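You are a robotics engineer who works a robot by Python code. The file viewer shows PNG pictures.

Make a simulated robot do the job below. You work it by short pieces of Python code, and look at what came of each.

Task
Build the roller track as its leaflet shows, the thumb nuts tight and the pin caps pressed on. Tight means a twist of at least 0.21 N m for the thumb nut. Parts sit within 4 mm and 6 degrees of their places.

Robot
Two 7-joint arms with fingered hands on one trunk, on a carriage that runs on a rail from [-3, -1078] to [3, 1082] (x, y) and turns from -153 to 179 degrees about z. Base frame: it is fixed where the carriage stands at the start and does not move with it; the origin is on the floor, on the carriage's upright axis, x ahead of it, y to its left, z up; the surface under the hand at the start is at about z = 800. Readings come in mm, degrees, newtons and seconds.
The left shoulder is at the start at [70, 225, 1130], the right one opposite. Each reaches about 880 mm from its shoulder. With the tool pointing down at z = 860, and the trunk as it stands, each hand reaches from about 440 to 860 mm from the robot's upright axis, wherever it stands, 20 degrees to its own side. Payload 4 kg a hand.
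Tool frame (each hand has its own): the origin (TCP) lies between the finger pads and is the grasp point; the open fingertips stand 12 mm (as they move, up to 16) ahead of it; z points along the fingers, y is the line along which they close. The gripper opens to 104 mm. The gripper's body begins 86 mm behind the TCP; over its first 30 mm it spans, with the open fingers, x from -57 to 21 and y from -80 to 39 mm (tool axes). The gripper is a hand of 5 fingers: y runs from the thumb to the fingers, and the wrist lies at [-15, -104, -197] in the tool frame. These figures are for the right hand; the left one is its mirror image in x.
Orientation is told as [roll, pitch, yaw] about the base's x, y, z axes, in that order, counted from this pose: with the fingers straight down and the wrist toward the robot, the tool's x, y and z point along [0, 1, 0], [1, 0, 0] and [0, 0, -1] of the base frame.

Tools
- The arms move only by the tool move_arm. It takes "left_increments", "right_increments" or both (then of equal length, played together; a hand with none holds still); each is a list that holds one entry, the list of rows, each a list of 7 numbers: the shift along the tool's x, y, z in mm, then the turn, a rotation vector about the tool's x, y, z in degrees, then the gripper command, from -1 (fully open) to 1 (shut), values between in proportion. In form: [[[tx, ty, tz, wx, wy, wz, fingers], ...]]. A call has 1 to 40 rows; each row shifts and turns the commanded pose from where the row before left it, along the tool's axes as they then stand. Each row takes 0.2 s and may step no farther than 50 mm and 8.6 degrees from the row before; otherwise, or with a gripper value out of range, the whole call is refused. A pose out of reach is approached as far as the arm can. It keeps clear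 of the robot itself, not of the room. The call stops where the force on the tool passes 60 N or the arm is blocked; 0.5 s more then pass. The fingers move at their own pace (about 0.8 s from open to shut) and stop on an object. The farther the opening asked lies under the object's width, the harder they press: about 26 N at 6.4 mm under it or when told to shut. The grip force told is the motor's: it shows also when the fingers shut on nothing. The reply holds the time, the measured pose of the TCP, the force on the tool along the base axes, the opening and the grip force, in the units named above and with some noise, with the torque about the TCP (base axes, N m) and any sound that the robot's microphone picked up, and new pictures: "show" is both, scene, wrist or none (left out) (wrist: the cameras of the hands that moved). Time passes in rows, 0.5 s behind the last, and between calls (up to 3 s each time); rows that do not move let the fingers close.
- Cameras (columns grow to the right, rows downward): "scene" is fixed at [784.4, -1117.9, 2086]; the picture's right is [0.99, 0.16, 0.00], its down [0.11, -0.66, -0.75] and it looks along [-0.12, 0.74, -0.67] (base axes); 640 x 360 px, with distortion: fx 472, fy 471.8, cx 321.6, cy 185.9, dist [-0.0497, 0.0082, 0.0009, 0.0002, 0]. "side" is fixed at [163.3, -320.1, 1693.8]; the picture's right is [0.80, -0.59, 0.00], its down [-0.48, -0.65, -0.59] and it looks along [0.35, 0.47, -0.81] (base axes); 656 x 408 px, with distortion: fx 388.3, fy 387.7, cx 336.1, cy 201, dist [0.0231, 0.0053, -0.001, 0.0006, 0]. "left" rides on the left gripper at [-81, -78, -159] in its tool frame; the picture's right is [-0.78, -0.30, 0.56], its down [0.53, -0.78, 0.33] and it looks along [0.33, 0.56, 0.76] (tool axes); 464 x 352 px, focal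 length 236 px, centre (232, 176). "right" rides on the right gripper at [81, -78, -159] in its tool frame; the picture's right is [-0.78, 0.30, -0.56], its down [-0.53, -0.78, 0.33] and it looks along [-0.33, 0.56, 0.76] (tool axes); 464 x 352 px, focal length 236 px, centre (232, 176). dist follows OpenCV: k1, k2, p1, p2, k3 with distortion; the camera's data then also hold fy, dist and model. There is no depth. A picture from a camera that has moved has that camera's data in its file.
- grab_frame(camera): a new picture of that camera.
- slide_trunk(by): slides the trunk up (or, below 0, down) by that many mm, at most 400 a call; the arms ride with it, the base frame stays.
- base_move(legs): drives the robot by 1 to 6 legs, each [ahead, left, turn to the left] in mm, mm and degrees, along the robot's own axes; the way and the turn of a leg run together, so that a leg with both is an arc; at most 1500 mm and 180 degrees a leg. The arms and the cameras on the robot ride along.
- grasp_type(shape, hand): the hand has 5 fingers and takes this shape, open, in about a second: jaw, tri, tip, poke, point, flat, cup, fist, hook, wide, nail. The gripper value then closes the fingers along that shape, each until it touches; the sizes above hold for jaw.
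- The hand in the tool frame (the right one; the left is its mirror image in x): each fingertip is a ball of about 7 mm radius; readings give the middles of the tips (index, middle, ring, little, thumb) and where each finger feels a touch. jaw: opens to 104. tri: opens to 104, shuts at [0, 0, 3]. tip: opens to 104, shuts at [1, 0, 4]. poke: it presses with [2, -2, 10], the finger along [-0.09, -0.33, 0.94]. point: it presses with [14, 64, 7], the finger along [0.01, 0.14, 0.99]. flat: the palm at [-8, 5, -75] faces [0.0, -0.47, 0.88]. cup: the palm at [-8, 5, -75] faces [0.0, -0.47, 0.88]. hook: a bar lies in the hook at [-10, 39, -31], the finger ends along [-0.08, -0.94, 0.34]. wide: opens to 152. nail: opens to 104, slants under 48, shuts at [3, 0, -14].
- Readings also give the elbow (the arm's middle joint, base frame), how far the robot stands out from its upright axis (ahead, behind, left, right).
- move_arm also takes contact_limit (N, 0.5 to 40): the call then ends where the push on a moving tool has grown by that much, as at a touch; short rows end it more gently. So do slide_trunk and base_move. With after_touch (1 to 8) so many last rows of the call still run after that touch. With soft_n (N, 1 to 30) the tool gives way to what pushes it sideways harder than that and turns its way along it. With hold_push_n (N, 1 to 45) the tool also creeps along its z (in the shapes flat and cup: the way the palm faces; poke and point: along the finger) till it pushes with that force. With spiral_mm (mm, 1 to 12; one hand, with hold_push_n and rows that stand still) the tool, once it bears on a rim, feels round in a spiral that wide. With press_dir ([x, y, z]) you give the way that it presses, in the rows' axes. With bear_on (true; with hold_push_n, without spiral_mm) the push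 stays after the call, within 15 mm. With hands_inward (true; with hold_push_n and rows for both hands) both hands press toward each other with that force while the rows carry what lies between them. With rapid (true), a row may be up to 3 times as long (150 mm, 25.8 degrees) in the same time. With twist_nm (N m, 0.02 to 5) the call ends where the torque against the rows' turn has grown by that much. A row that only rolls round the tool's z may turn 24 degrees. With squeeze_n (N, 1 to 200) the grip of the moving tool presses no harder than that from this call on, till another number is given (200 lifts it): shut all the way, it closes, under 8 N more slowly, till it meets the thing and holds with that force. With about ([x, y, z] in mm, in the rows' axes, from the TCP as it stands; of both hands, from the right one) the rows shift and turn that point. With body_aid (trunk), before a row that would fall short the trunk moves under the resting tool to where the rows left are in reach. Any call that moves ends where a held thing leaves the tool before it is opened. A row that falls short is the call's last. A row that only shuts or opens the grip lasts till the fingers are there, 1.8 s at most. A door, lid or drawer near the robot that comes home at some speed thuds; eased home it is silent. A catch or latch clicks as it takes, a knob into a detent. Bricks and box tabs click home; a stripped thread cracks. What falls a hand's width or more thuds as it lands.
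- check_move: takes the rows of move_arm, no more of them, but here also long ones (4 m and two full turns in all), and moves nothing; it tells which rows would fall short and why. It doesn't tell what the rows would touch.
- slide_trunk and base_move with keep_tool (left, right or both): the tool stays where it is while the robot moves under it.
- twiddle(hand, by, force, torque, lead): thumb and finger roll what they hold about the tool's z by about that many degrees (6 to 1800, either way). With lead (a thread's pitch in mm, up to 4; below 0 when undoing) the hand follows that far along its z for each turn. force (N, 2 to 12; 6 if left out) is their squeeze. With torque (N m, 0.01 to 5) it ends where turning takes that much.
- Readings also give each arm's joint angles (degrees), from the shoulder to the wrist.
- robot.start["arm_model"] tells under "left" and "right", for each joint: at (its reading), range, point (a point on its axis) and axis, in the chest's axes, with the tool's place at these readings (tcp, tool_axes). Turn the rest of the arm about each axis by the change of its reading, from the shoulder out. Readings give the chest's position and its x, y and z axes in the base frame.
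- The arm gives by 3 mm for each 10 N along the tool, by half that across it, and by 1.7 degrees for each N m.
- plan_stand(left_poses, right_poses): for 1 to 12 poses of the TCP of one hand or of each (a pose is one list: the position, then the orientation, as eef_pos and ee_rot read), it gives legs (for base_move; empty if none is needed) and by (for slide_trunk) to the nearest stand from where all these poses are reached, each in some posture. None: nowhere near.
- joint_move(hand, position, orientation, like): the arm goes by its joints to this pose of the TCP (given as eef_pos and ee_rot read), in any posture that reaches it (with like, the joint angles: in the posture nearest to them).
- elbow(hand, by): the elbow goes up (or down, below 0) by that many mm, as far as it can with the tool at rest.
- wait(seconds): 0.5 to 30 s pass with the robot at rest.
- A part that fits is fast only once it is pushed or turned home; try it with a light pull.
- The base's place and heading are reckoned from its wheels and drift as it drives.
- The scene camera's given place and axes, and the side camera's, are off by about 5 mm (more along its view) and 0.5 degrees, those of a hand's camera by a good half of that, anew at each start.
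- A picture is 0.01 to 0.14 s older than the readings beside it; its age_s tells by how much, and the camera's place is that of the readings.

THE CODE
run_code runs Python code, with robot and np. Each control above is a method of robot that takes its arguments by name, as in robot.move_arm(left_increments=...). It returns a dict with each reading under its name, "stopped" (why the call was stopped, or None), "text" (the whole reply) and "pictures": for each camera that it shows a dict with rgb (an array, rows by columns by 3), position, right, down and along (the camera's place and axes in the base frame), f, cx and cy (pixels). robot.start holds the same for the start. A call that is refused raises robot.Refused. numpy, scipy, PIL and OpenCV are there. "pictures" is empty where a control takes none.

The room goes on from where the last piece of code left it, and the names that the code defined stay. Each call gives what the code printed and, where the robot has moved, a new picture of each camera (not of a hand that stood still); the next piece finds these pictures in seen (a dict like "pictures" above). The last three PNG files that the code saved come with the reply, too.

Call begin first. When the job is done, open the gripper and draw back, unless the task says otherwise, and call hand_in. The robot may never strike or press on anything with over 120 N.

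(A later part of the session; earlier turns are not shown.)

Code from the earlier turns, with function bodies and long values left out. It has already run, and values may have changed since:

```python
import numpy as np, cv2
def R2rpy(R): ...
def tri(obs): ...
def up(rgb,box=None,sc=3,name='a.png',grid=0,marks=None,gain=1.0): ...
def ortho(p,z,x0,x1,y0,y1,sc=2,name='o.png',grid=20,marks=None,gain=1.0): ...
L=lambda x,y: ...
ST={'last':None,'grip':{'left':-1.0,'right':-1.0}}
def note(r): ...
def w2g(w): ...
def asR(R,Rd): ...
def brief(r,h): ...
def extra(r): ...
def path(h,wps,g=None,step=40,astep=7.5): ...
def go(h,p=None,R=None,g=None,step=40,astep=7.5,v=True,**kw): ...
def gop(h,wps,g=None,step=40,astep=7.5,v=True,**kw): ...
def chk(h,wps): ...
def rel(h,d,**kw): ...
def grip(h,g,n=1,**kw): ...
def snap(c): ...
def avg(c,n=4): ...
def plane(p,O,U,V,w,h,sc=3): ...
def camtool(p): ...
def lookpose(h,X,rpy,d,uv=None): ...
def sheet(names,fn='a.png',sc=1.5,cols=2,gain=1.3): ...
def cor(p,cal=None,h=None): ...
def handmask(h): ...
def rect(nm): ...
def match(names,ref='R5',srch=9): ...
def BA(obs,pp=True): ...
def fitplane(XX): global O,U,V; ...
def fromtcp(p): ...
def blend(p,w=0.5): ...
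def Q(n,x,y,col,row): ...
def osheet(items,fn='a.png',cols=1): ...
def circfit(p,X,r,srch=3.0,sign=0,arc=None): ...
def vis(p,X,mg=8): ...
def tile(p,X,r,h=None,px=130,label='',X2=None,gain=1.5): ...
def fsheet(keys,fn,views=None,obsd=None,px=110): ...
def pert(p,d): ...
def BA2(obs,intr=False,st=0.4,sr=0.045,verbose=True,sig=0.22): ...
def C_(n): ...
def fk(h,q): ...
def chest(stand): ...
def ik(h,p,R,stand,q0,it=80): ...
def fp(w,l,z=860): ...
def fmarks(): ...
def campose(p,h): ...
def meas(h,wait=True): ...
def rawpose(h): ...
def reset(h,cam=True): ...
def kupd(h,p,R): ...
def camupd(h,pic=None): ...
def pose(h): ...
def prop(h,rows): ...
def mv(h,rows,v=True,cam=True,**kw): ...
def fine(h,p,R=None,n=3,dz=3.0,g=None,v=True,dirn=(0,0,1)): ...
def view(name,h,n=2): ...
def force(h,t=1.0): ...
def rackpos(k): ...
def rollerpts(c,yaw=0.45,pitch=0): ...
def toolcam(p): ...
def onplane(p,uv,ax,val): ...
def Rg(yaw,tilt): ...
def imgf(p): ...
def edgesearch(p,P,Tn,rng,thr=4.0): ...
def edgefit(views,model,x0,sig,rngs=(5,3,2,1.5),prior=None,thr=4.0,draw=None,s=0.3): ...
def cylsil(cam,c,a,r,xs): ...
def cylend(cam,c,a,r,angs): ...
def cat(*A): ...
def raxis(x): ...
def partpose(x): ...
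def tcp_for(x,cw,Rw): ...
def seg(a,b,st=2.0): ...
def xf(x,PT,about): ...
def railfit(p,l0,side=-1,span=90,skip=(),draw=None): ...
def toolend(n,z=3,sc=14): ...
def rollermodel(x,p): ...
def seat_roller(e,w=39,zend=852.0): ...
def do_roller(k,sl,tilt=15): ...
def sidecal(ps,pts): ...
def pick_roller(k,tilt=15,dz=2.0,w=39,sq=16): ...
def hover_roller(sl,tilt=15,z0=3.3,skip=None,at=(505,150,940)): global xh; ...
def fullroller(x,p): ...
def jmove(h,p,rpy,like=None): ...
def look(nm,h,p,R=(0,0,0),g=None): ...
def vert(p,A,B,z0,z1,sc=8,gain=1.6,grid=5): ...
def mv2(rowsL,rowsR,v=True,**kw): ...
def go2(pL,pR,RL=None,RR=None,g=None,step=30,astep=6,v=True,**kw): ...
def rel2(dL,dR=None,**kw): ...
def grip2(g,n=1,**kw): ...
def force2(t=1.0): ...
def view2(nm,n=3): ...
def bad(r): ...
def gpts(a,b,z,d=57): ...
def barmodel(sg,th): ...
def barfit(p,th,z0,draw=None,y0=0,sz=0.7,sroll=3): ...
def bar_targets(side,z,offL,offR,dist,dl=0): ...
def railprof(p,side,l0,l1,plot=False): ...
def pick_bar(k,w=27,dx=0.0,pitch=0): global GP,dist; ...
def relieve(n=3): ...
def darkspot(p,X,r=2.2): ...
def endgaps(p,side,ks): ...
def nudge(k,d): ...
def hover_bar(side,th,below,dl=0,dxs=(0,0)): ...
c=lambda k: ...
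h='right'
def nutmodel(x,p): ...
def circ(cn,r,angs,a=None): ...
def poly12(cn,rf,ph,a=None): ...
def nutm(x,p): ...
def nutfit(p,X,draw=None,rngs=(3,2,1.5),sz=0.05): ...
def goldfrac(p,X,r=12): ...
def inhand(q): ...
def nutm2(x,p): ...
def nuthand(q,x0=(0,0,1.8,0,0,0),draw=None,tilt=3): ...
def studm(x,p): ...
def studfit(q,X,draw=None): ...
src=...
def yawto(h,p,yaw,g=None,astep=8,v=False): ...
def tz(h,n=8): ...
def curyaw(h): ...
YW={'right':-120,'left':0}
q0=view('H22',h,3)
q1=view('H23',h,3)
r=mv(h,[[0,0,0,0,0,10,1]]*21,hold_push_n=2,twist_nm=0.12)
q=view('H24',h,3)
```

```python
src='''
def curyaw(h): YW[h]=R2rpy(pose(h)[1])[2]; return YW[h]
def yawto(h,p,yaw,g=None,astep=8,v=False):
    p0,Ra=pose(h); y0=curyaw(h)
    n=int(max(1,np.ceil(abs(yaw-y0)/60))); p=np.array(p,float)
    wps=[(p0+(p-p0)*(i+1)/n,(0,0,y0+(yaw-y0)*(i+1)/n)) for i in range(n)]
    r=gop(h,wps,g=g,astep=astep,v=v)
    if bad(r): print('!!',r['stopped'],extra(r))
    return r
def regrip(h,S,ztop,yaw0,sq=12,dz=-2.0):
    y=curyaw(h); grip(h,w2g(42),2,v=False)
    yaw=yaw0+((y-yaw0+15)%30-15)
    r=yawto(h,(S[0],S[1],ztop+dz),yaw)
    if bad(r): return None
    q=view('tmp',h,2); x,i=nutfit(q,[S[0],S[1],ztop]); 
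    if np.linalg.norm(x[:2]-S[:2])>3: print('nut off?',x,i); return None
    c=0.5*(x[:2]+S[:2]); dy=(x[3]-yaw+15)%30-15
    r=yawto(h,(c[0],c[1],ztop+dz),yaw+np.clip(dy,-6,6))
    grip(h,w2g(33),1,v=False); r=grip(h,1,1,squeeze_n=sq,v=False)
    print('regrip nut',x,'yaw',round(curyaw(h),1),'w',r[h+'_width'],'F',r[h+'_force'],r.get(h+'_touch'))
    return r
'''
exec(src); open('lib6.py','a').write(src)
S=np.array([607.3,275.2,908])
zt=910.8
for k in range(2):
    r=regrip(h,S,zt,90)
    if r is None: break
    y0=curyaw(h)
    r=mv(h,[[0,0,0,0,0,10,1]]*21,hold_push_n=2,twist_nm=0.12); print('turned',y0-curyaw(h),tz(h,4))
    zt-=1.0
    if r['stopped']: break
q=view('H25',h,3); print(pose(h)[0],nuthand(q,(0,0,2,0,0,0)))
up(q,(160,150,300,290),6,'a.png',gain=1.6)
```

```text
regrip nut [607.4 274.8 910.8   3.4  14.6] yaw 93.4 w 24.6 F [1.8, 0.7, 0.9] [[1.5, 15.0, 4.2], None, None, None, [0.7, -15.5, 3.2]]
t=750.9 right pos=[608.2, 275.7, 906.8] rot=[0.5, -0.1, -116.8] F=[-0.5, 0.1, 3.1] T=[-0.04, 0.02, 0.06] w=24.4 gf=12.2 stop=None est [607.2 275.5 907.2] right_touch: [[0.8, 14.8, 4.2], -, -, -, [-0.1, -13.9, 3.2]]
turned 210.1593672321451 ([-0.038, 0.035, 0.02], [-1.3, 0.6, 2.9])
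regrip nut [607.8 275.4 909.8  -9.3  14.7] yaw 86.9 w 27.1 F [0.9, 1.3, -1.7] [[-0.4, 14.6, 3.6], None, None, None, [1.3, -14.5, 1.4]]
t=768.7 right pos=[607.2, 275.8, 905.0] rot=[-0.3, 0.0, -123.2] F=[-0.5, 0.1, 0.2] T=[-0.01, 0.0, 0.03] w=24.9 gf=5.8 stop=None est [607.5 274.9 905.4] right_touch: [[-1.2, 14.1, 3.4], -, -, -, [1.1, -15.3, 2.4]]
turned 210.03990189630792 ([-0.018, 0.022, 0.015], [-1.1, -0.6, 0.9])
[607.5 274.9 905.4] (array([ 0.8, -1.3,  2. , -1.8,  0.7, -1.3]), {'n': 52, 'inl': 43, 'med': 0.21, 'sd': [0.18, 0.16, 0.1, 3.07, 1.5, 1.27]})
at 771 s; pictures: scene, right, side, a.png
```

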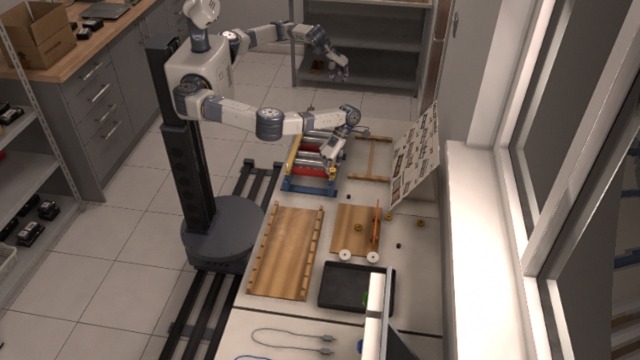

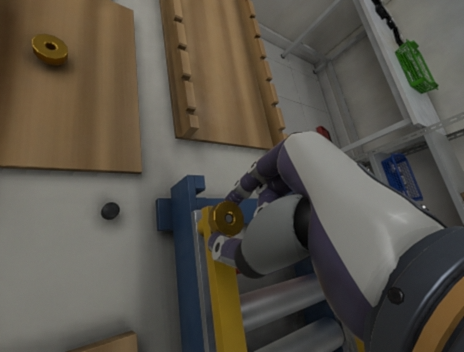

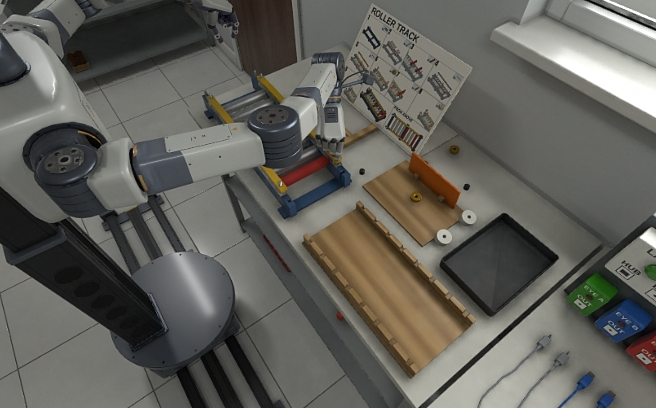

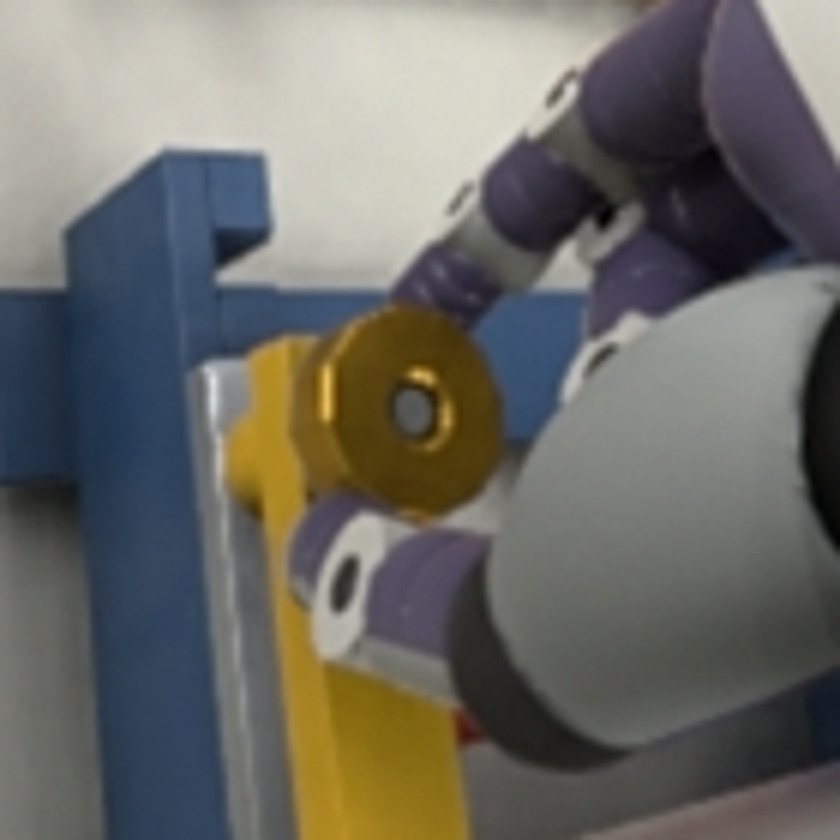

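```python
zt=908.8
r=regrip(h,S,zt,90)
y0=curyaw(h); print(tz(h,3),ST['last']['right_grasp_force'])
r=mv(h,[[0,0,0,0,0,6,1]]*35,hold_push_n=2,twist_nm=0.12); print('turned',y0-curyaw(h),tz(h,6),ST['last']['right_fingertips'])
q=view('H26',h,3); print(pose(h)[0],nuthand(q,(0,0,2,0,0,0)))
up(q,(160,150,300,290),6,'a.png',gain=1.6)
```

```text
regrip nut [606.4 275.1 908.8 -13.6  14.6] yaw 81.0 w 24.4 F [0.8, -0.1, -0.2] [[1.4, 13.8, 4.3], None, None, None, [-1.2, -13.8, 3.6]]
([0.02, -0.023, -0.033], [0.6, 0.3, -0.1]) 10.3
t=791.2 right pos=[608.8, 274.9, 905.9] rot=[0.1, -0.1, -129.1] F=[0.8, 0.3, 2.2] T=[0.01, 0.01, 0.02] w=23.3 gf=12.0 stop=None est [608.2 275.5 905.5] right_touch: [[-0.4, 14.3, 4.4], -, -, -, [-1.0, -13.5, 3.5]]
turned 210.13133092324787 ([-0.007, -0.005, 0.012], [0.6, -0.5, 1.1]) [[0.1, 17.7, 4.2], [-8.0, -2.1, -58.9], [-25.0, -3.6, -65.8], [-36.8, -6.0, -71.7], [-0.2, -18.8, 2.6]]
[608.2 275.5 905.5] (array([ 0.8, -0.6,  2. , -0.9,  0.5,  3.9]), {'n': 49, 'inl': 40, 'med': 0.29, 'sd': [0.21, 0.16, 0.1, 3.16, 1.77, 1.38]})
at 795 s; pictures: scene, right, side, a.png
```

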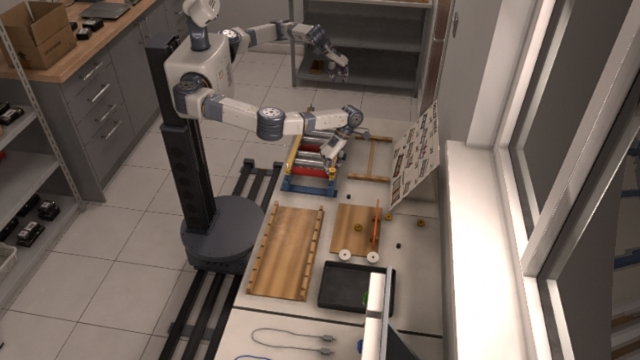

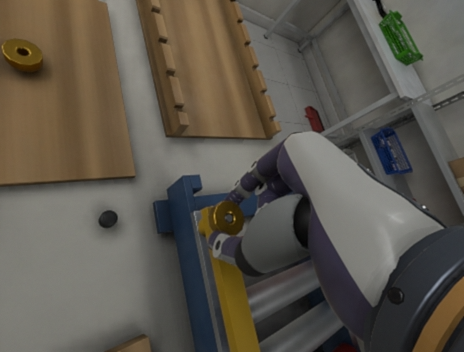

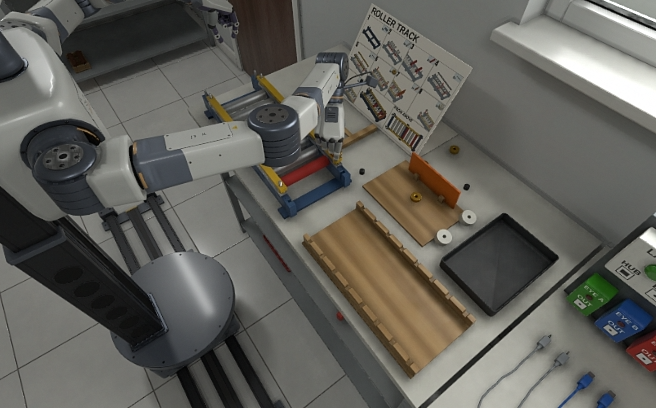

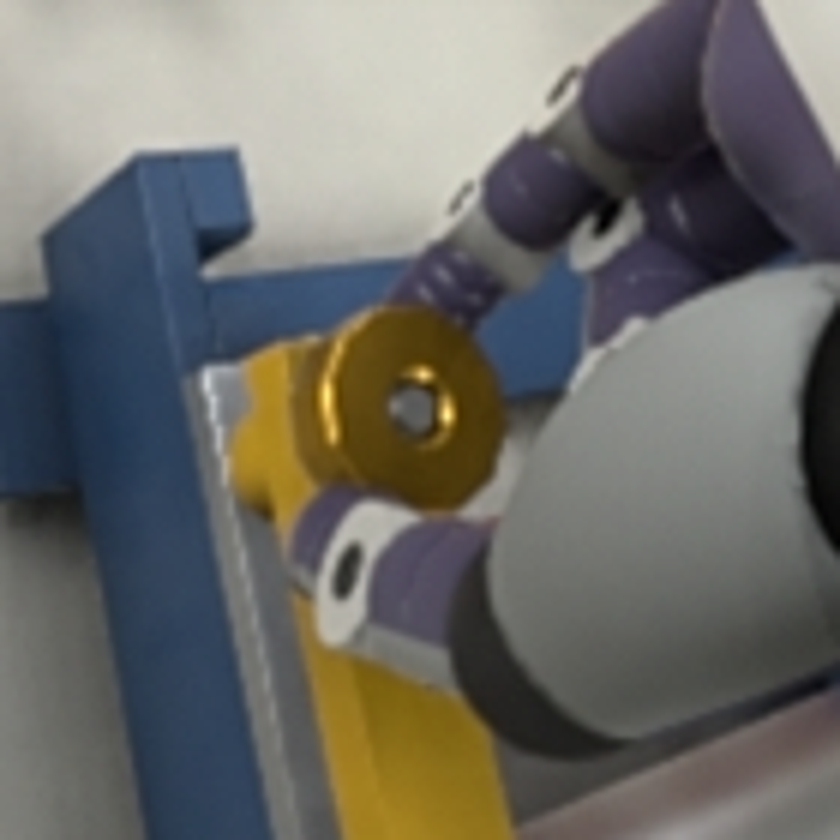

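```python
zt=908.6
for k in range(2):
    r=regrip(h,S,zt,93)
    y0=curyaw(h)
    r=mv(h,[[0,0,0,0,0,6,1]]*35,hold_push_n=2,twist_nm=0.12); print('turned',y0-curyaw(h),tz(h,6),ST['last']['right_fingertips'])
    if r['stopped']: break
q=view('H27',h,3); print(pose(h)[0],nuthand(q,(0,0,2,0,0,0)))
up(q,(160,150,300,290),6,'a.png',gain=1.6)
```

```text
regrip nut [608.6 275.4 908.6  -7.4  14.7] yaw 82.4 w 21.5 F [-1.2, 0.4, -0.2] [[-1.1, 15.1, 4.2], None, None, None, [0.8, -14.8, 2.9]]
t=813.1 right pos=[607.1, 274.8, 903.1] rot=[0.2, 0.1, -127.7] F=[0.1, -1.0, 2.7] T=[0.02, -0.01, 0.04] w=21.7 gf=12.3 stop=None est [607.1 274.8 903.2] right_touch: [[-1.9, 13.7, 4.9], -, -, -, [0.0, -13.6, 3.3]]
turned 210.22647334791054 ([-0.02, 0.002, 0.02], [0.7, -0.7, 2.5]) [[0.0, 18.0, 3.5], [-8.0, -2.3, -57.5], [-24.9, -3.1, -66.0], [-36.9, -5.9, -70.5], [0.0, -18.8, 2.9]]
regrip nut [607.1 274.8 908.6  -7.4  14.6] yaw 82.5 w 22.2 F [0.4, -0.4, 0.1] [[0.2, 15.1, 3.7], None, None, None, [-0.2, -15.1, 3.1]]
t=833.0 right pos=[606.4, 274.3, 905.3] rot=[-0.3, -0.1, -69.2] F=[-0.9, -0.5, 1.9] T=[0.04, 0.07, 0.15] w=22.3 gf=12.0 stop=stopped in row 27 (right hand): the torque grew by the amount asked; the commanded pose is now the measured one est [606.5 274.4 904.6] right_touch: [[0.2, 13.6, 4.7], -, -, -, [-1.2, -18.3, 7.4]] | stopped in row 27 (right hand): the torque grew by the amount asked; the commanded pose is now the measured one
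turned 151.74039487605833 ([0.002, 0.078, 0.182], [-2.4, -0.8, 0.3]) [[-0.7, 17.5, 4.7], [-8.5, -1.5, -58.7], [-24.7, -3.8, -66.6], [-36.8, -6.2, -71.4], [-2.5, -18.5, 3.2]]
[606.5 274.4 904.6] (array([ 1. , -0.1,  2. , -1.7, -1.8,  0.2]), {'n': 46, 'inl': 37, 'med': 0.28, 'sd': [0.28, 0.19, 0.1, 3.75, 2.12, 1.5]})
at 837 s; pictures: scene, right, side, a.png
```

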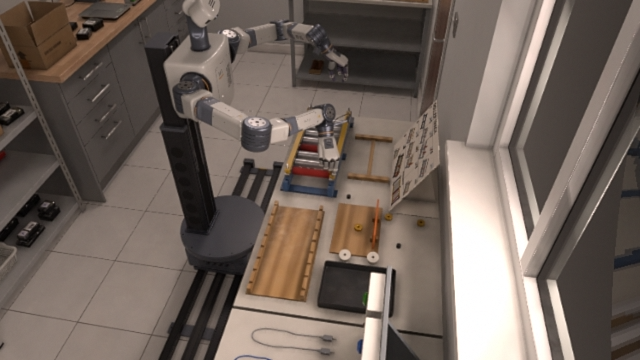

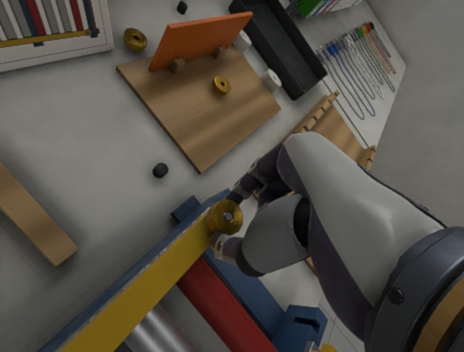

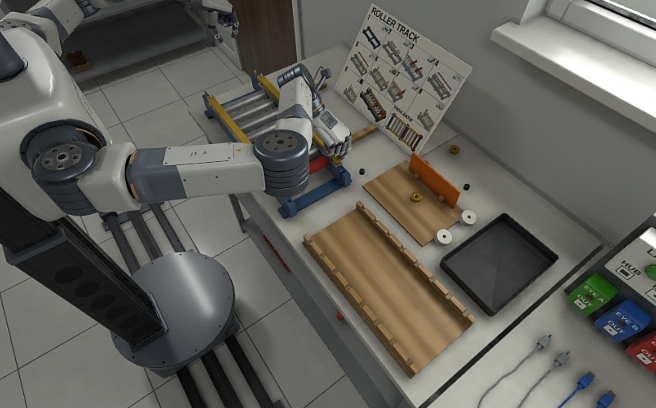

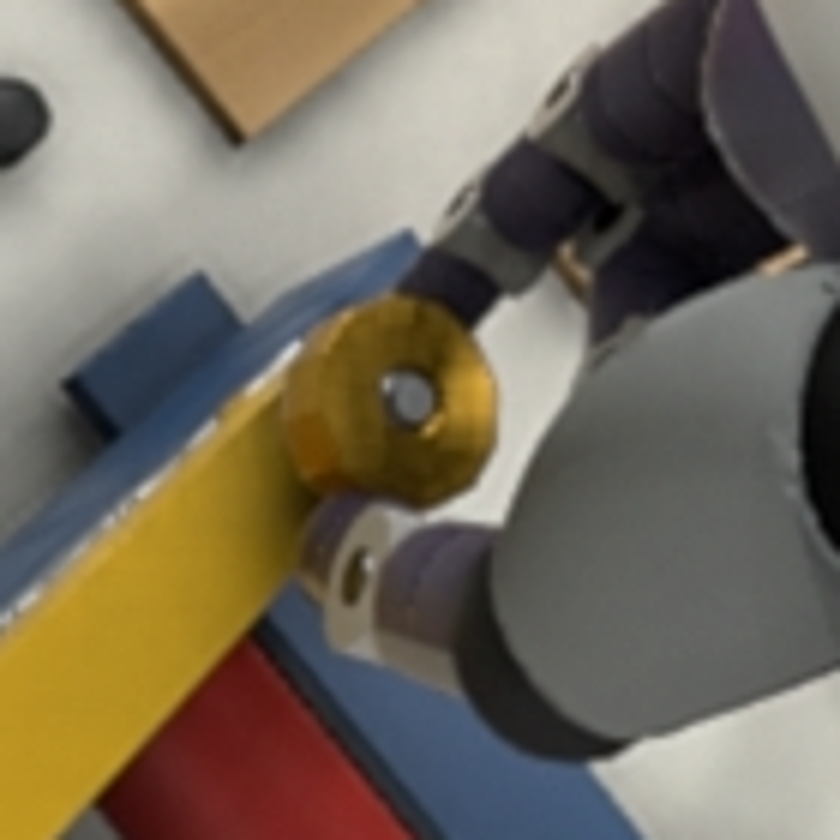

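```python
r=regrip(h,S,908.2,20,sq=18,dz=-1.5)
print(tz(h,6),ST['last']['right_fingertips'],ST['last']['right_grasp_force'],pose(h)[0])
y0=curyaw(h)
for k in range(8):
    r=mv(h,[[0,0,0,0,0,1.0,1]]*3,twist_nm=0.15,v=False); T,F=tz(h,5)
    print(round(y0-curyaw(h),1),T,F,r['stopped'],ST['last']['right_grasp_force'],ST['last']['right_width'],ST['last'].get('right_touch'),[l for l in r['text'].split('\n') if 'sound' in l])
    if T[2]>0.2: break
q=view('H28',h,3); print(pose(h)[0],nuthand(q,(0,0,1.5,0,0,0)))
up(q,(160,150,300,290),6,'a.png',gain=1.6)
```

```text
regrip nut [607.9 274.4 908.2  10.8  14.3] yaw 14.7 w 22.4 F [-0.5, 1.0, 0.6] [[0.1, 14.5, 3.9], None, None, None, [0.1, -13.6, 2.7]]
([-0.018, 0.032, 0.007], [-0.2, 0.6, 0.2]) [[-0.1, 17.9, 3.7], [-7.8, -2.9, -59.5], [-24.2, -4.0, -66.9], [-37.0, -6.3, -70.1], [0.1, -18.6, 2.9]] 18.1 [607.4 274.7 907. ]
2.8 [-0.026, 0.0, 0.022] [0.1, 0.2, 0.1] None 18.1 22.4 [[0.3, 14.3, 4.5], None, None, None, [-0.1, -14.1, 3.1]] []
6.1 [-0.004, 0.0, 0.032] [-0.1, 0.3, 0.1] None 17.9 22.4 [[-0.7, 13.9, 4.3], None, None, None, [0.2, -13.7, 3.0]] []
8.9 [-0.002, 0.002, 0.038] [-1.3, -0.4, 0.0] None 18.1 22.0 [[-0.2, 14.1, 3.9], None, None, None, [0.2, -14.2, 3.2]] []
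11.8 [0.004, 0.002, 0.038] [-0.9, -0.1, 0.1] None 17.9 21.2 [[0.1, 14.4, 3.5], None, None, None, [-0.3, -14.0, 3.0]] []
15.1 [0.01, -0.024, 0.028] [-0.6, 0.4, 0.0] None 17.7 21.6 [[0.0, 13.6, 4.3], None, None, None, [-0.9, -14.0, 2.5]] []
17.9 [0.002, -0.024, 0.04] [-0.8, 0.0, 0.0] None 18.2 21.6 [[-0.2, 14.4, 3.9], None, None, None, [-0.7, -14.5, 2.8]] []
20.8 [-0.002, -0.008, 0.024] [-0.3, -0.0, -0.0] None 17.9 21.6 [[0.2, 13.8, 4.1], None, None, None, [0.0, -14.1, 3.0]] []
23.9 [-0.008, -0.006, 0.022] [-0.2, 0.5, -0.1] None 18.3 21.7 [[-0.2, 14.0, 4.3], None, None, None, [0.6, -13.8, 2.4]] []
[607.6 275.1 906.7] (array([-0. ,  0.1,  1.5, -2.6, -1. , -1.3]), {'n': 44, 'inl': 39, 'med': 0.18, 'sd': [0.19, 0.16, 0.1, 3.16, 1.56, 1.3]})
at 876 s; pictures: scene, right, side, a.png
```

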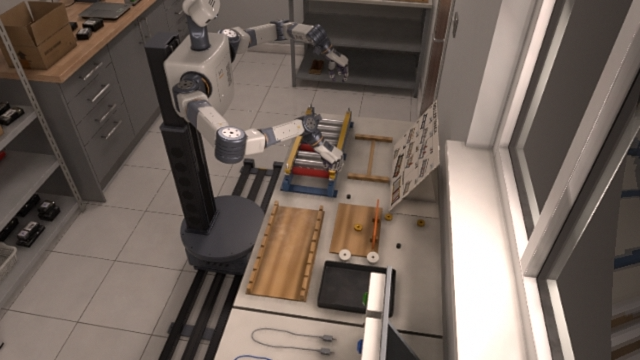

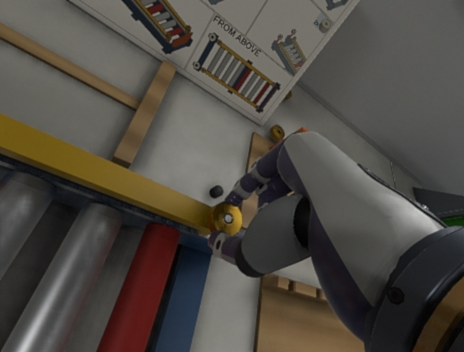

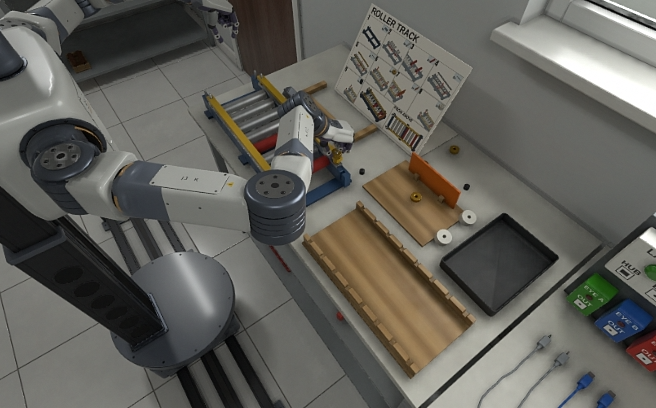

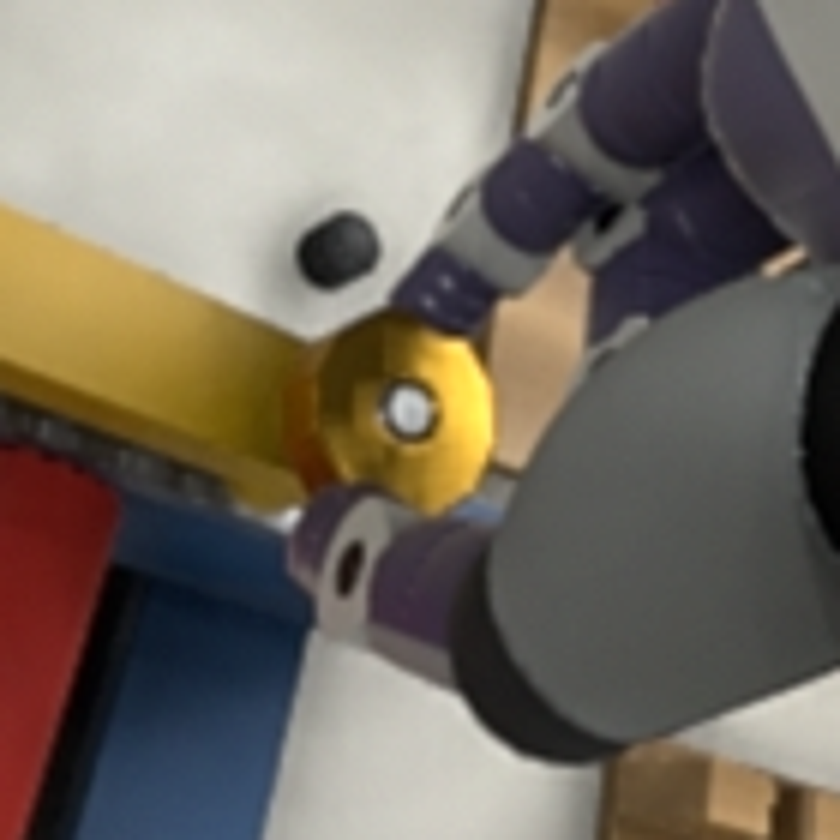

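```python
y0=curyaw(h)
r=mv(h,[[0,0,0.015,0,0,5,1]]*22,twist_nm=0.12); print('turned',y0-curyaw(h),tz(h,6),ST['last']['right_fingertips'],ST['last'].get('right_touch'))
if not r['stopped']:
    r=regrip(h,S,907.8,93,sq=18,dz=-1.0); y0=curyaw(h)
    r=mv(h,[[0,0,0.015,0,0,5,1]]*40,twist_nm=0.12); print('turned',y0-curyaw(h),tz(h,6),ST['last']['right_fingertips'],ST['last'].get('right_touch'))
q=view('H29',h,3); print(pose(h)[0],nuthand(q,(0,0,1.,0,0,0)))
up(q,(160,150,300,290),6,'a.png',gain=1.6)
```

```text
t=880.5 right pos=[607.4, 275.0, 905.3] rot=[0.3, -0.1, -119.4] F=[0.5, 0.2, -0.6] T=[0.0, 0.03, 0.03] w=21.7 gf=18.0 stop=None est [607.4 275.2 906.2] right_touch: [[-0.4, 14.2, 3.5], -, -, -, [-0.1, -13.7, 2.3]]
turned 110.20099456759385 ([-0.023, 0.03, 0.033], [0.0, 0.2, 0.2]) [[-0.1, 17.9, 3.7], [-7.8, -2.9, -59.5], [-24.2, -4.0, -66.9], [-37.0, -6.3, -70.1], [0.0, -19.5, 3.1]] [[-0.2, 14.0, 3.5], None, None, None, [0.1, -13.7, 3.0]]
regrip nut [607.1 274.9 907.8  -2.4  14.6] yaw 87.7 w 26.1 F [-1.3, 0.1, -0.7] [[-1.3, 15.7, 3.6], None, None, None, [2.3, -14.2, 1.2]]
t=900.9 right pos=[605.0, 269.7, 907.4] rot=[-0.4, -0.1, -37.1] F=[-3.5, -3.8, -0.3] T=[0.0, -0.01, 0.17] w=22.6 gf=17.8 stop=stopped in row 26 (right hand): the torque grew by the amount asked; the commanded pose is now the measured one est [605.  268.9 907. ] right_touch: [[3.7, 12.4, 4.0], -, -, -, [1.1, -15.1, 2.0]] | stopped in row 26 (right hand): the torque grew by the amount asked; the commanded pose is now the measured one
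turned 124.82310071869469 ([0.01, 0.032, 0.2], [-5.6, -4.5, 0.8]) [[0.1, 16.3, 3.1], [-8.1, -3.3, -58.4], [-25.0, -4.0, -65.9], [-36.9, -5.1, -70.8], [0.1, -19.1, 2.2]] [[0.6, 12.1, 2.9], None, None, None, [3.2, -14.9, 1.5]]
[605.  268.9 907. ] (array([-1.1,  1.1,  1. , -1.1,  1. , -1.5]), {'n': 36, 'inl': 27, 'med': 0.39, 'sd': [0.33, 0.33, 0.1, 4.9, 2.26, 2.0]})
at 905 s; pictures: scene, right, side, a.png
```

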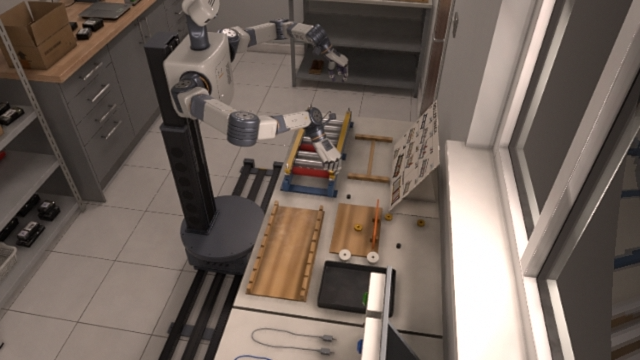

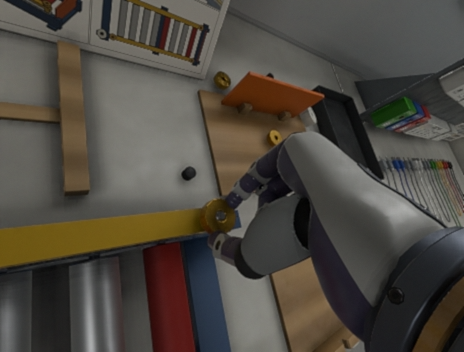

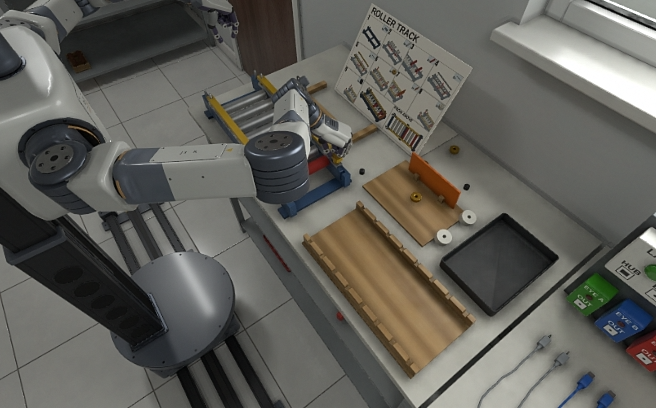

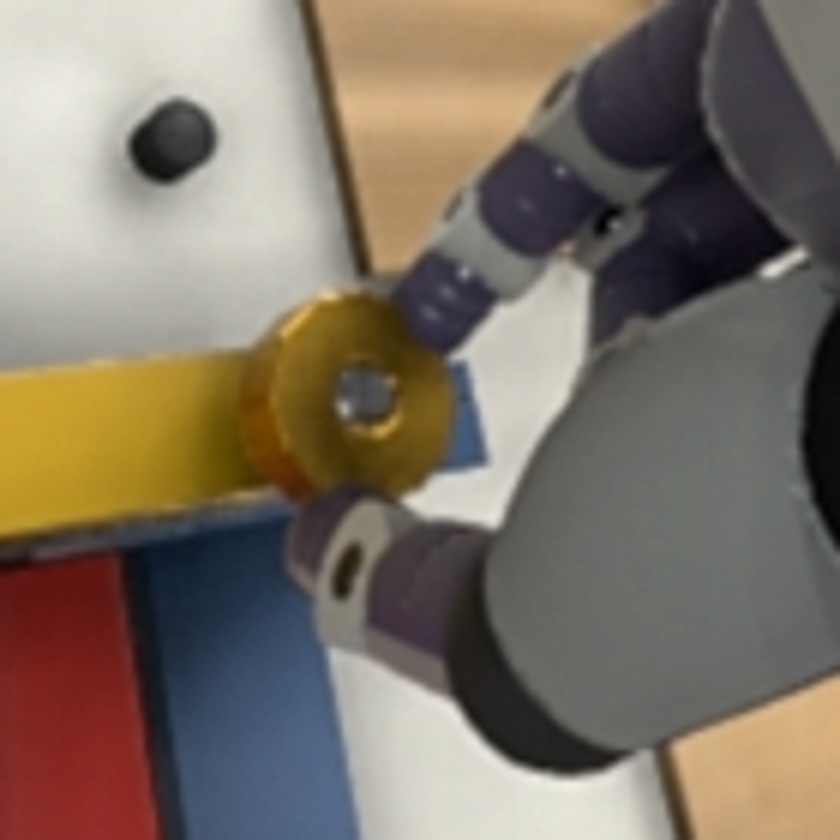

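```python
r=grip(h,w2g(46),2); print(ST['last']['right_joint angles'])
q=view('H30',h,3); print(nutfit(q,[607.3,275.2,907.8],'b.png'))
r=regrip(h,S,907.8,15,sq=18,dz=-1.5)
print(tz(h,6),ST['last']['right_fingertips'],ST['last']['right_grasp_force'],pose(h)[0])
y0=curyaw(h)
for k in range(8):
    r=mv(h,[[0,0,0,0,0,1.0,1]]*2,twist_nm=0.15,v=False); T,F=tz(h,5)
    print(round(y0-curyaw(h),1),pose(h)[0],T,F,r['stopped'],ST['last']['right_grasp_force'],ST['last']['right_width'],ST['last'].get('right_touch'),[l for l in r['text'].split('\n') if 'sound' in l])
    if T[2]>0.2: break
q=view('H31',h,3); print(pose(h)[0],nuthand(q,(0,0,1.5,0,0,0)))
up(q,(160,150,300,290),6,'a.png',gain=1.6)
```

```text
t=906.7 right pos=[605.1, 269.3, 906.0] rot=[-0.5, 0.0, -37.1] F=[0.3, -0.9, -0.1] T=[-0.03, 0.03, 0.0] w=47.4 gf=0.2 stop=None est [605.  269.5 906.5] left_mean force: [0.05, 0.04, -0.07] | right_mean force: [-1.09, -0.55, 0.18]
[97.5, 38.8, -113.6, 100.2, 55.0, -78.5, 106.5]
(array([607.3, 275. , 907.8,   0.4,  14.6]), {'n': 55, 'inl': 34, 'med': 0.25, 'sd': [0.19, 0.2, 0.05, 4.09, 0.15]})
regrip nut [607.3 273.7 907.8   8.   14.3] yaw 16.6 w 24.3 F [-1.7, -0.8, -0.2] [[0.6, 14.8, 4.0], None, None, None, [-1.2, -15.2, 2.9]]
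([0.002, 0.007, -0.075], [-1.8, -1.7, -0.1]) [[0.9, 18.6, 3.7], [-8.9, -2.2, -58.9], [-24.5, -5.1, -64.6], [-36.9, -5.8, -70.1], [0.8, -19.0, 3.1]] 17.7 [607.9 275.3 906.8]
2.0 [607.9 275.4 906.7] [-0.006, 0.004, -0.068] [-2.5, -2.9, 0.3] None 18.1 23.3 [[2.5, 14.9, 3.8], None, None, None, [-0.9, -15.7, 2.5]] []
4.0 [608.  275.3 906.6] [-0.022, 0.014, -0.044] [-2.4, -3.9, 0.2] None 18.1 23.3 [[2.6, 13.8, 3.6], None, None, None, [1.5, -15.1, 2.9]] []
6.0 [608.  275.3 906.4] [-0.012, 0.022, 0.02] [-0.4, -2.9, -0.1] None 18.4 23.2 [[3.0, 14.1, 4.4], None, None, None, [-0.1, -15.2, 2.9]] []
7.7 [608.  275.3 906.4] [0.002, 0.01, 0.03] [-0.2, -1.2, -0.1] None 18.3 23.2 [[3.4, 14.1, 3.5], None, None, None, [1.1, -14.5, 3.0]] []
9.9 [608.  275.3 906.5] [-0.006, -0.014, 0.09] [0.3, -0.0, -0.1] None 17.8 22.1 [[1.4, 14.1, 3.2], None, None, None, [0.8, -13.9, 3.1]] []
11.8 [607.9 275.3 906.4] [0.014, -0.014, 0.078] [-0.3, 1.0, -0.0] None 18.3 21.9 [[-0.2, 14.3, 3.1], None, None, None, [-0.3, -14.2, 3.0]] []
13.8 [607.8 275.6 906.4] [0.024, 0.012, 0.076] [-0.2, 1.1, -0.2] None 17.8 22.3 [[0.0, 14.2, 3.2], None, None, None, [-0.8, -14.1, 3.2]] []
15.8 [607.8 275.6 906.4] [0.02, -0.016, 0.112] [-0.2, 1.0, -0.0] None 17.8 22.1 [[-0.4, 14.5, 2.7], None, None, None, [-1.0, -13.7, 3.0]] []
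[607.8 275.6 906.4] (array([-0. , -1.2,  1.5,  2.2,  0. ,  0.5]), {'n': 49, 'inl': 40, 'med': 0.17, 'sd': [0.18, 0.17, 0.1, 3.07, 1.64, 1.4]})
at 943 s; pictures: scene, right, side, b.png, a.png
```

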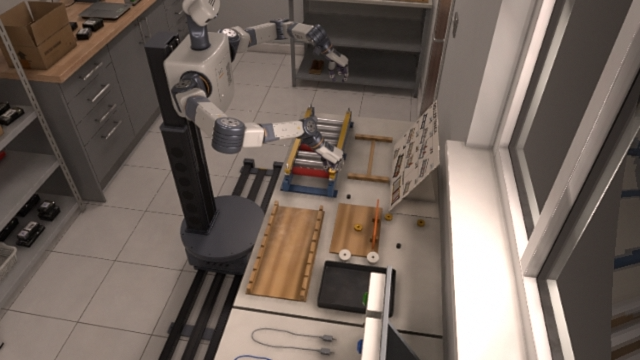

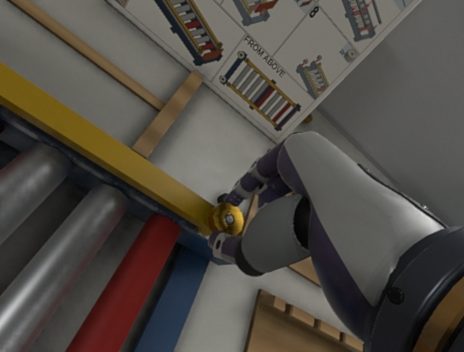

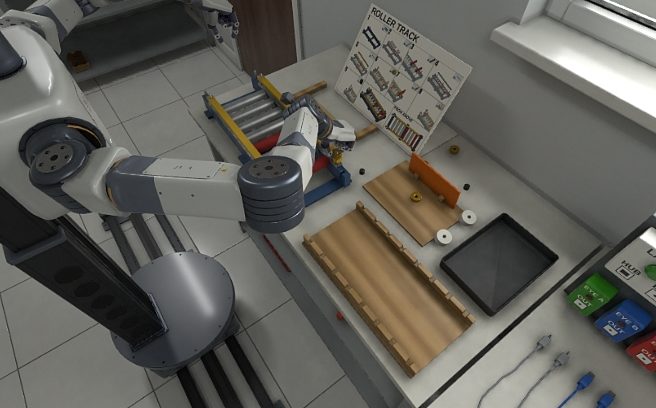

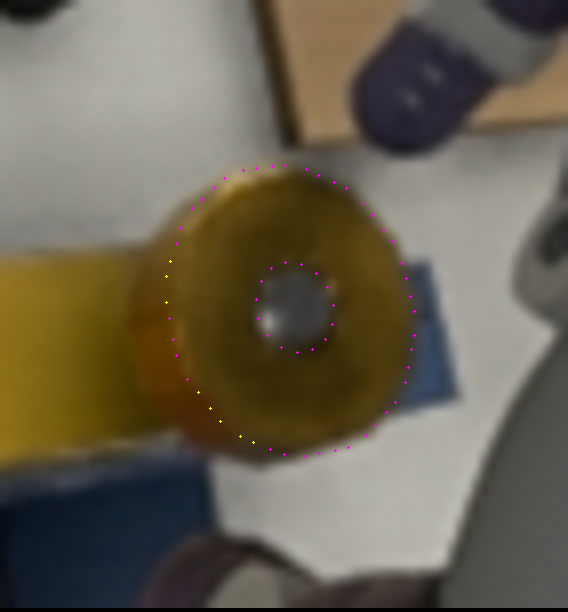

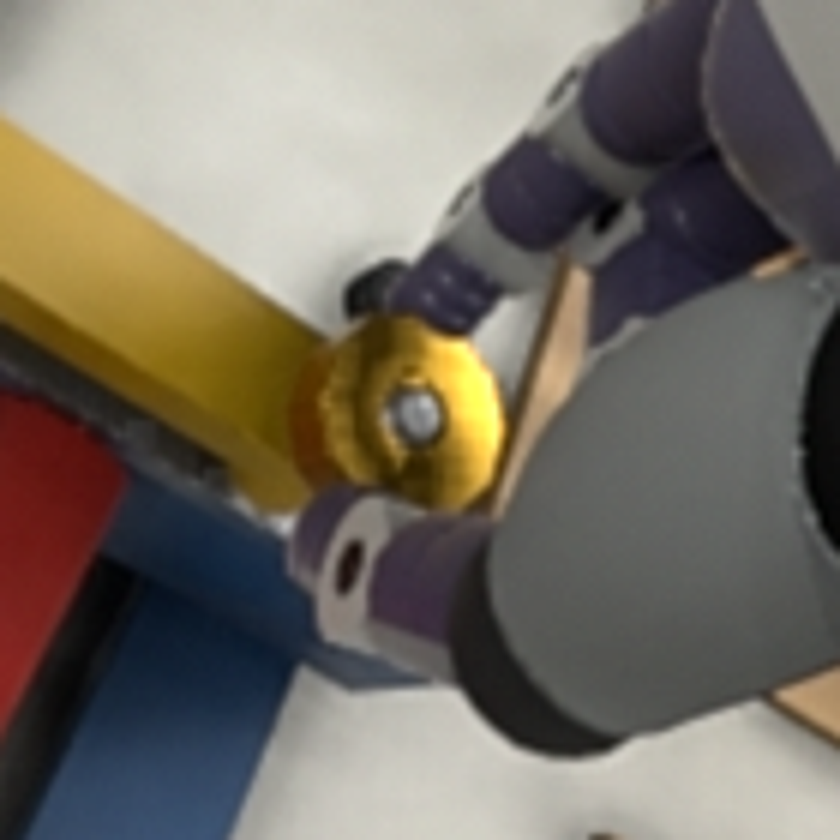

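```python
r=grip(h,w2g(40),2,v=False,squeeze_n=200)
r=yawto(h,(607.4,274.9,906.6),2)
qa=view('H32',h,4); print(nutfit(qa,[607.3,275.0,907.8]))
r=grip(h,w2g(33),1,v=False)
r=note(robot.twiddle(hand=h,by=60,force=12,torque=0.3,lead=1.0)); reset(h); print(r['text'])
qb=view('H33',h,4); print(nutfit(qb,[607.3,275.0,907.8]))
osheet([ortho(q,907.8,585,630,252,297,14,None,10,gain=1.4) for q in(qa,qb)],'a.png',cols=2)
```

```text
(array([606.9, 274.3, 907.8,   4.1,  14.2]), {'n': 61, 'inl': 48, 'med': 0.22, 'sd': [0.15, 0.16, 0.05, 3.07, 0.11]})
time_s: 955.4
left_eef_pos: [562.0, 780.2, 1017.8]
left_ee_rot: [0.0, -0.1, -0.2]
left_force: [-0.5, 0.7, -0.5]
left_mean force: [0.19, 0.01, 0.0]
left_ft_torque: [0.0, -0.01, -0.03]
left_width: 27.5
left_grasp_force: 0.0
left_shape: tip
left_fingertips: [[-0.3, 20.4, 4.3], [9.1, -4.0, -47.1], [25.3, -7.0, -55.6], [35.9, -8.3, -61.5], [-0.5, -22.0, 3.3]]
left_joint angles: [70.0, 62.6, -59.6, 114.6, 59.0, -80.1, 48.2]
left_elbow: [242.2, 1018.2, 1133.5]
right_eef_pos: [606.8, 276.0, 905.7]
right_ee_rot: [-0.2, -0.4, 1.9]
right_force: [-0.4, 0.2, 0.2]
right_mean force: [-0.37, 0.18, 0.03]
right_ft_torque: [0.03, 0.01, 0.0]
right_width: 30.7
right_grasp_force: 0.0
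right_shape: tip
right_fingertips: [[7.6, 21.4, 4.2], [-8.0, -2.9, -51.2], [-24.5, -6.1, -57.9], [-36.8, -6.1, -65.6], [-8.0, -22.4, 2.7]]
right_joint angles: [99.6, 48.3, -116.8, 103.3, 54.2, -50.4, 70.3]
right_elbow: [303.9, 31.3, 1214.3]
trunk travel left (down, up): [-677.0, 263.0]
robot x, y, heading: [-2.6, 501.1, -0.6]
stands out: [657.0, 228.0, 801.0, 1800.0]
chest position: [1.9, 502.4, 1184.1]
chest axes: [[0.9999, -0.0101, 0.0], [0.0101, 0.9999, 0.0], [0.0, 0.0, 1.0]]
fingers rolled: 62.0
strokes: 3
(array([607. , 275.7, 907.8,  -6.2,  14.2]), {'n': 63, 'inl': 52, 'med': 0.11, 'sd': [0.14, 0.14, 0.05, 2.74, 0.1]})
at 956 s; pictures: scene, right, side, a.png
```

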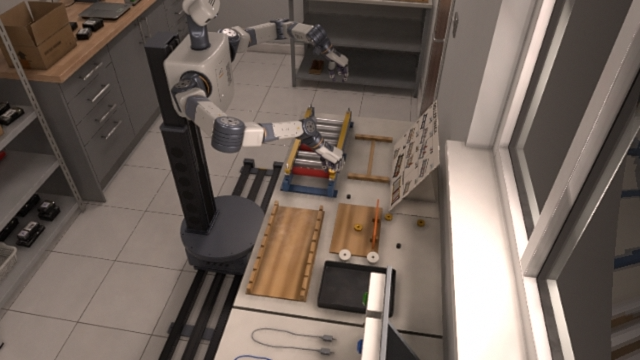

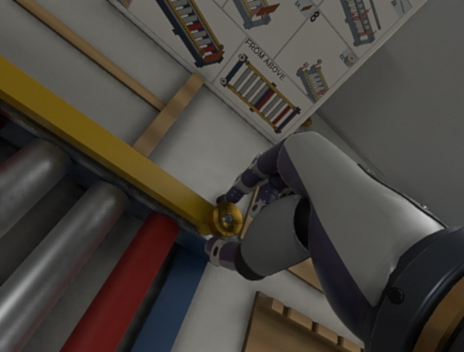

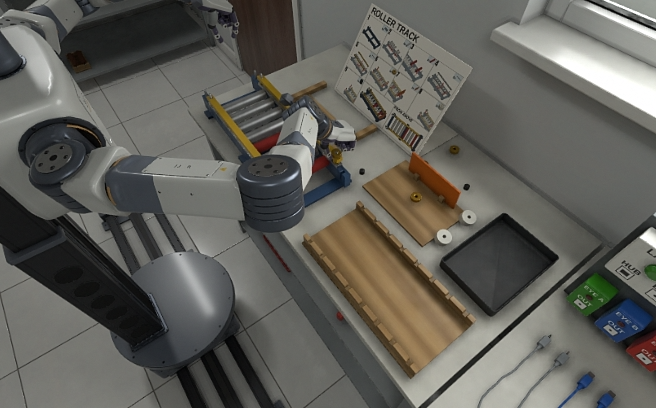

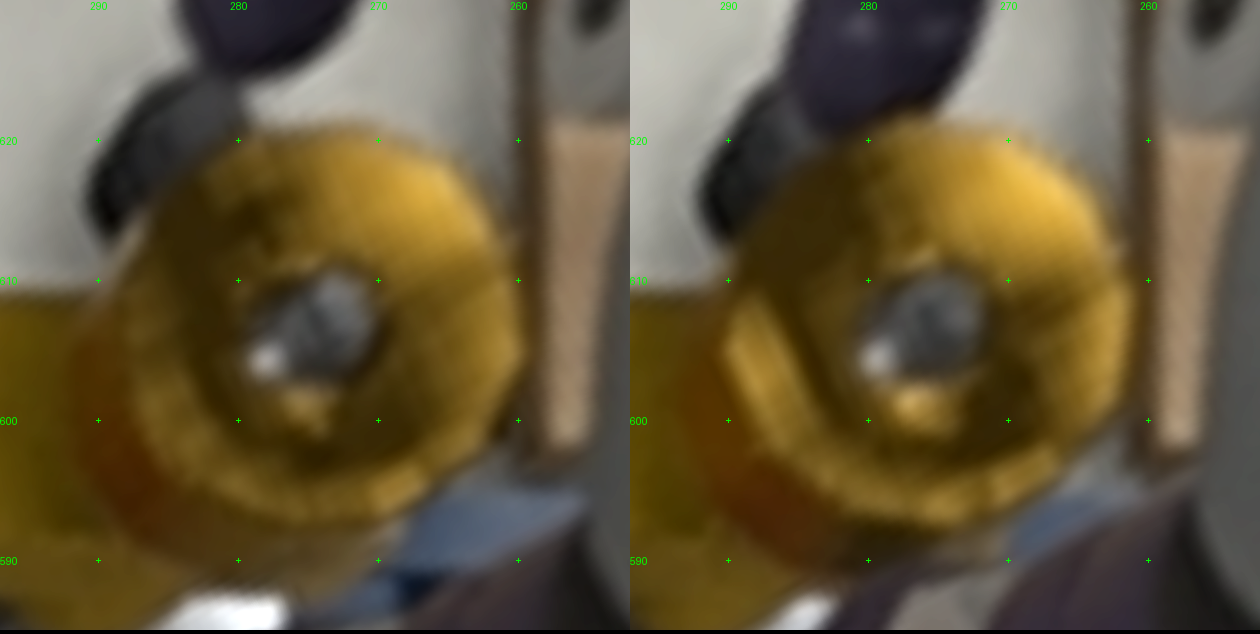

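```python
src='''
def tw(h,by,torque=0.3,force=12,lead=1.0):
    r=note(robot.twiddle(hand=h,by=by,force=force,torque=torque,lead=lead)); reset(h)
    print('twiddle',brief(r,h),'|',extra(r).replace('left_mean force','lmf')); ST['grip'][h]=w2g(r[h+'_width']); return r
'''
exec(src); open('lib6.py','a').write(src)
r=tw(h,180)
qc=view('H34',h,4); print(nutfit(qc,[607.3,275.0,907.8]))
osheet([ortho(q,907.8,585,630,252,297,14,None,10,gain=1.4) for q in(qb,qc)],'a.png',cols=2)
```

```text
twiddle t=975.8 right pos=[603.2, 269.3, 906.1] rot=[0.3, -0.2, -78.0] F=[-0.4, -0.1, 0.8] T=[-0.01, -0.01, 0.02] w=32.2 gf=0.0 stop=None | lmf: [-0.04, -0.04, -0.07] | right_mean force: [-2.96, -0.48, 0.91] | fingers rolled: 180.0 | strokes: 5
(array([607.5, 275.9, 907.8, -12.4,  14.5]), {'n': 58, 'inl': 42, 'med': 0.16, 'sd': [0.15, 0.17, 0.05, 3.02, 0.12]})
at 976 s; pictures: scene, right, side, a.png
```

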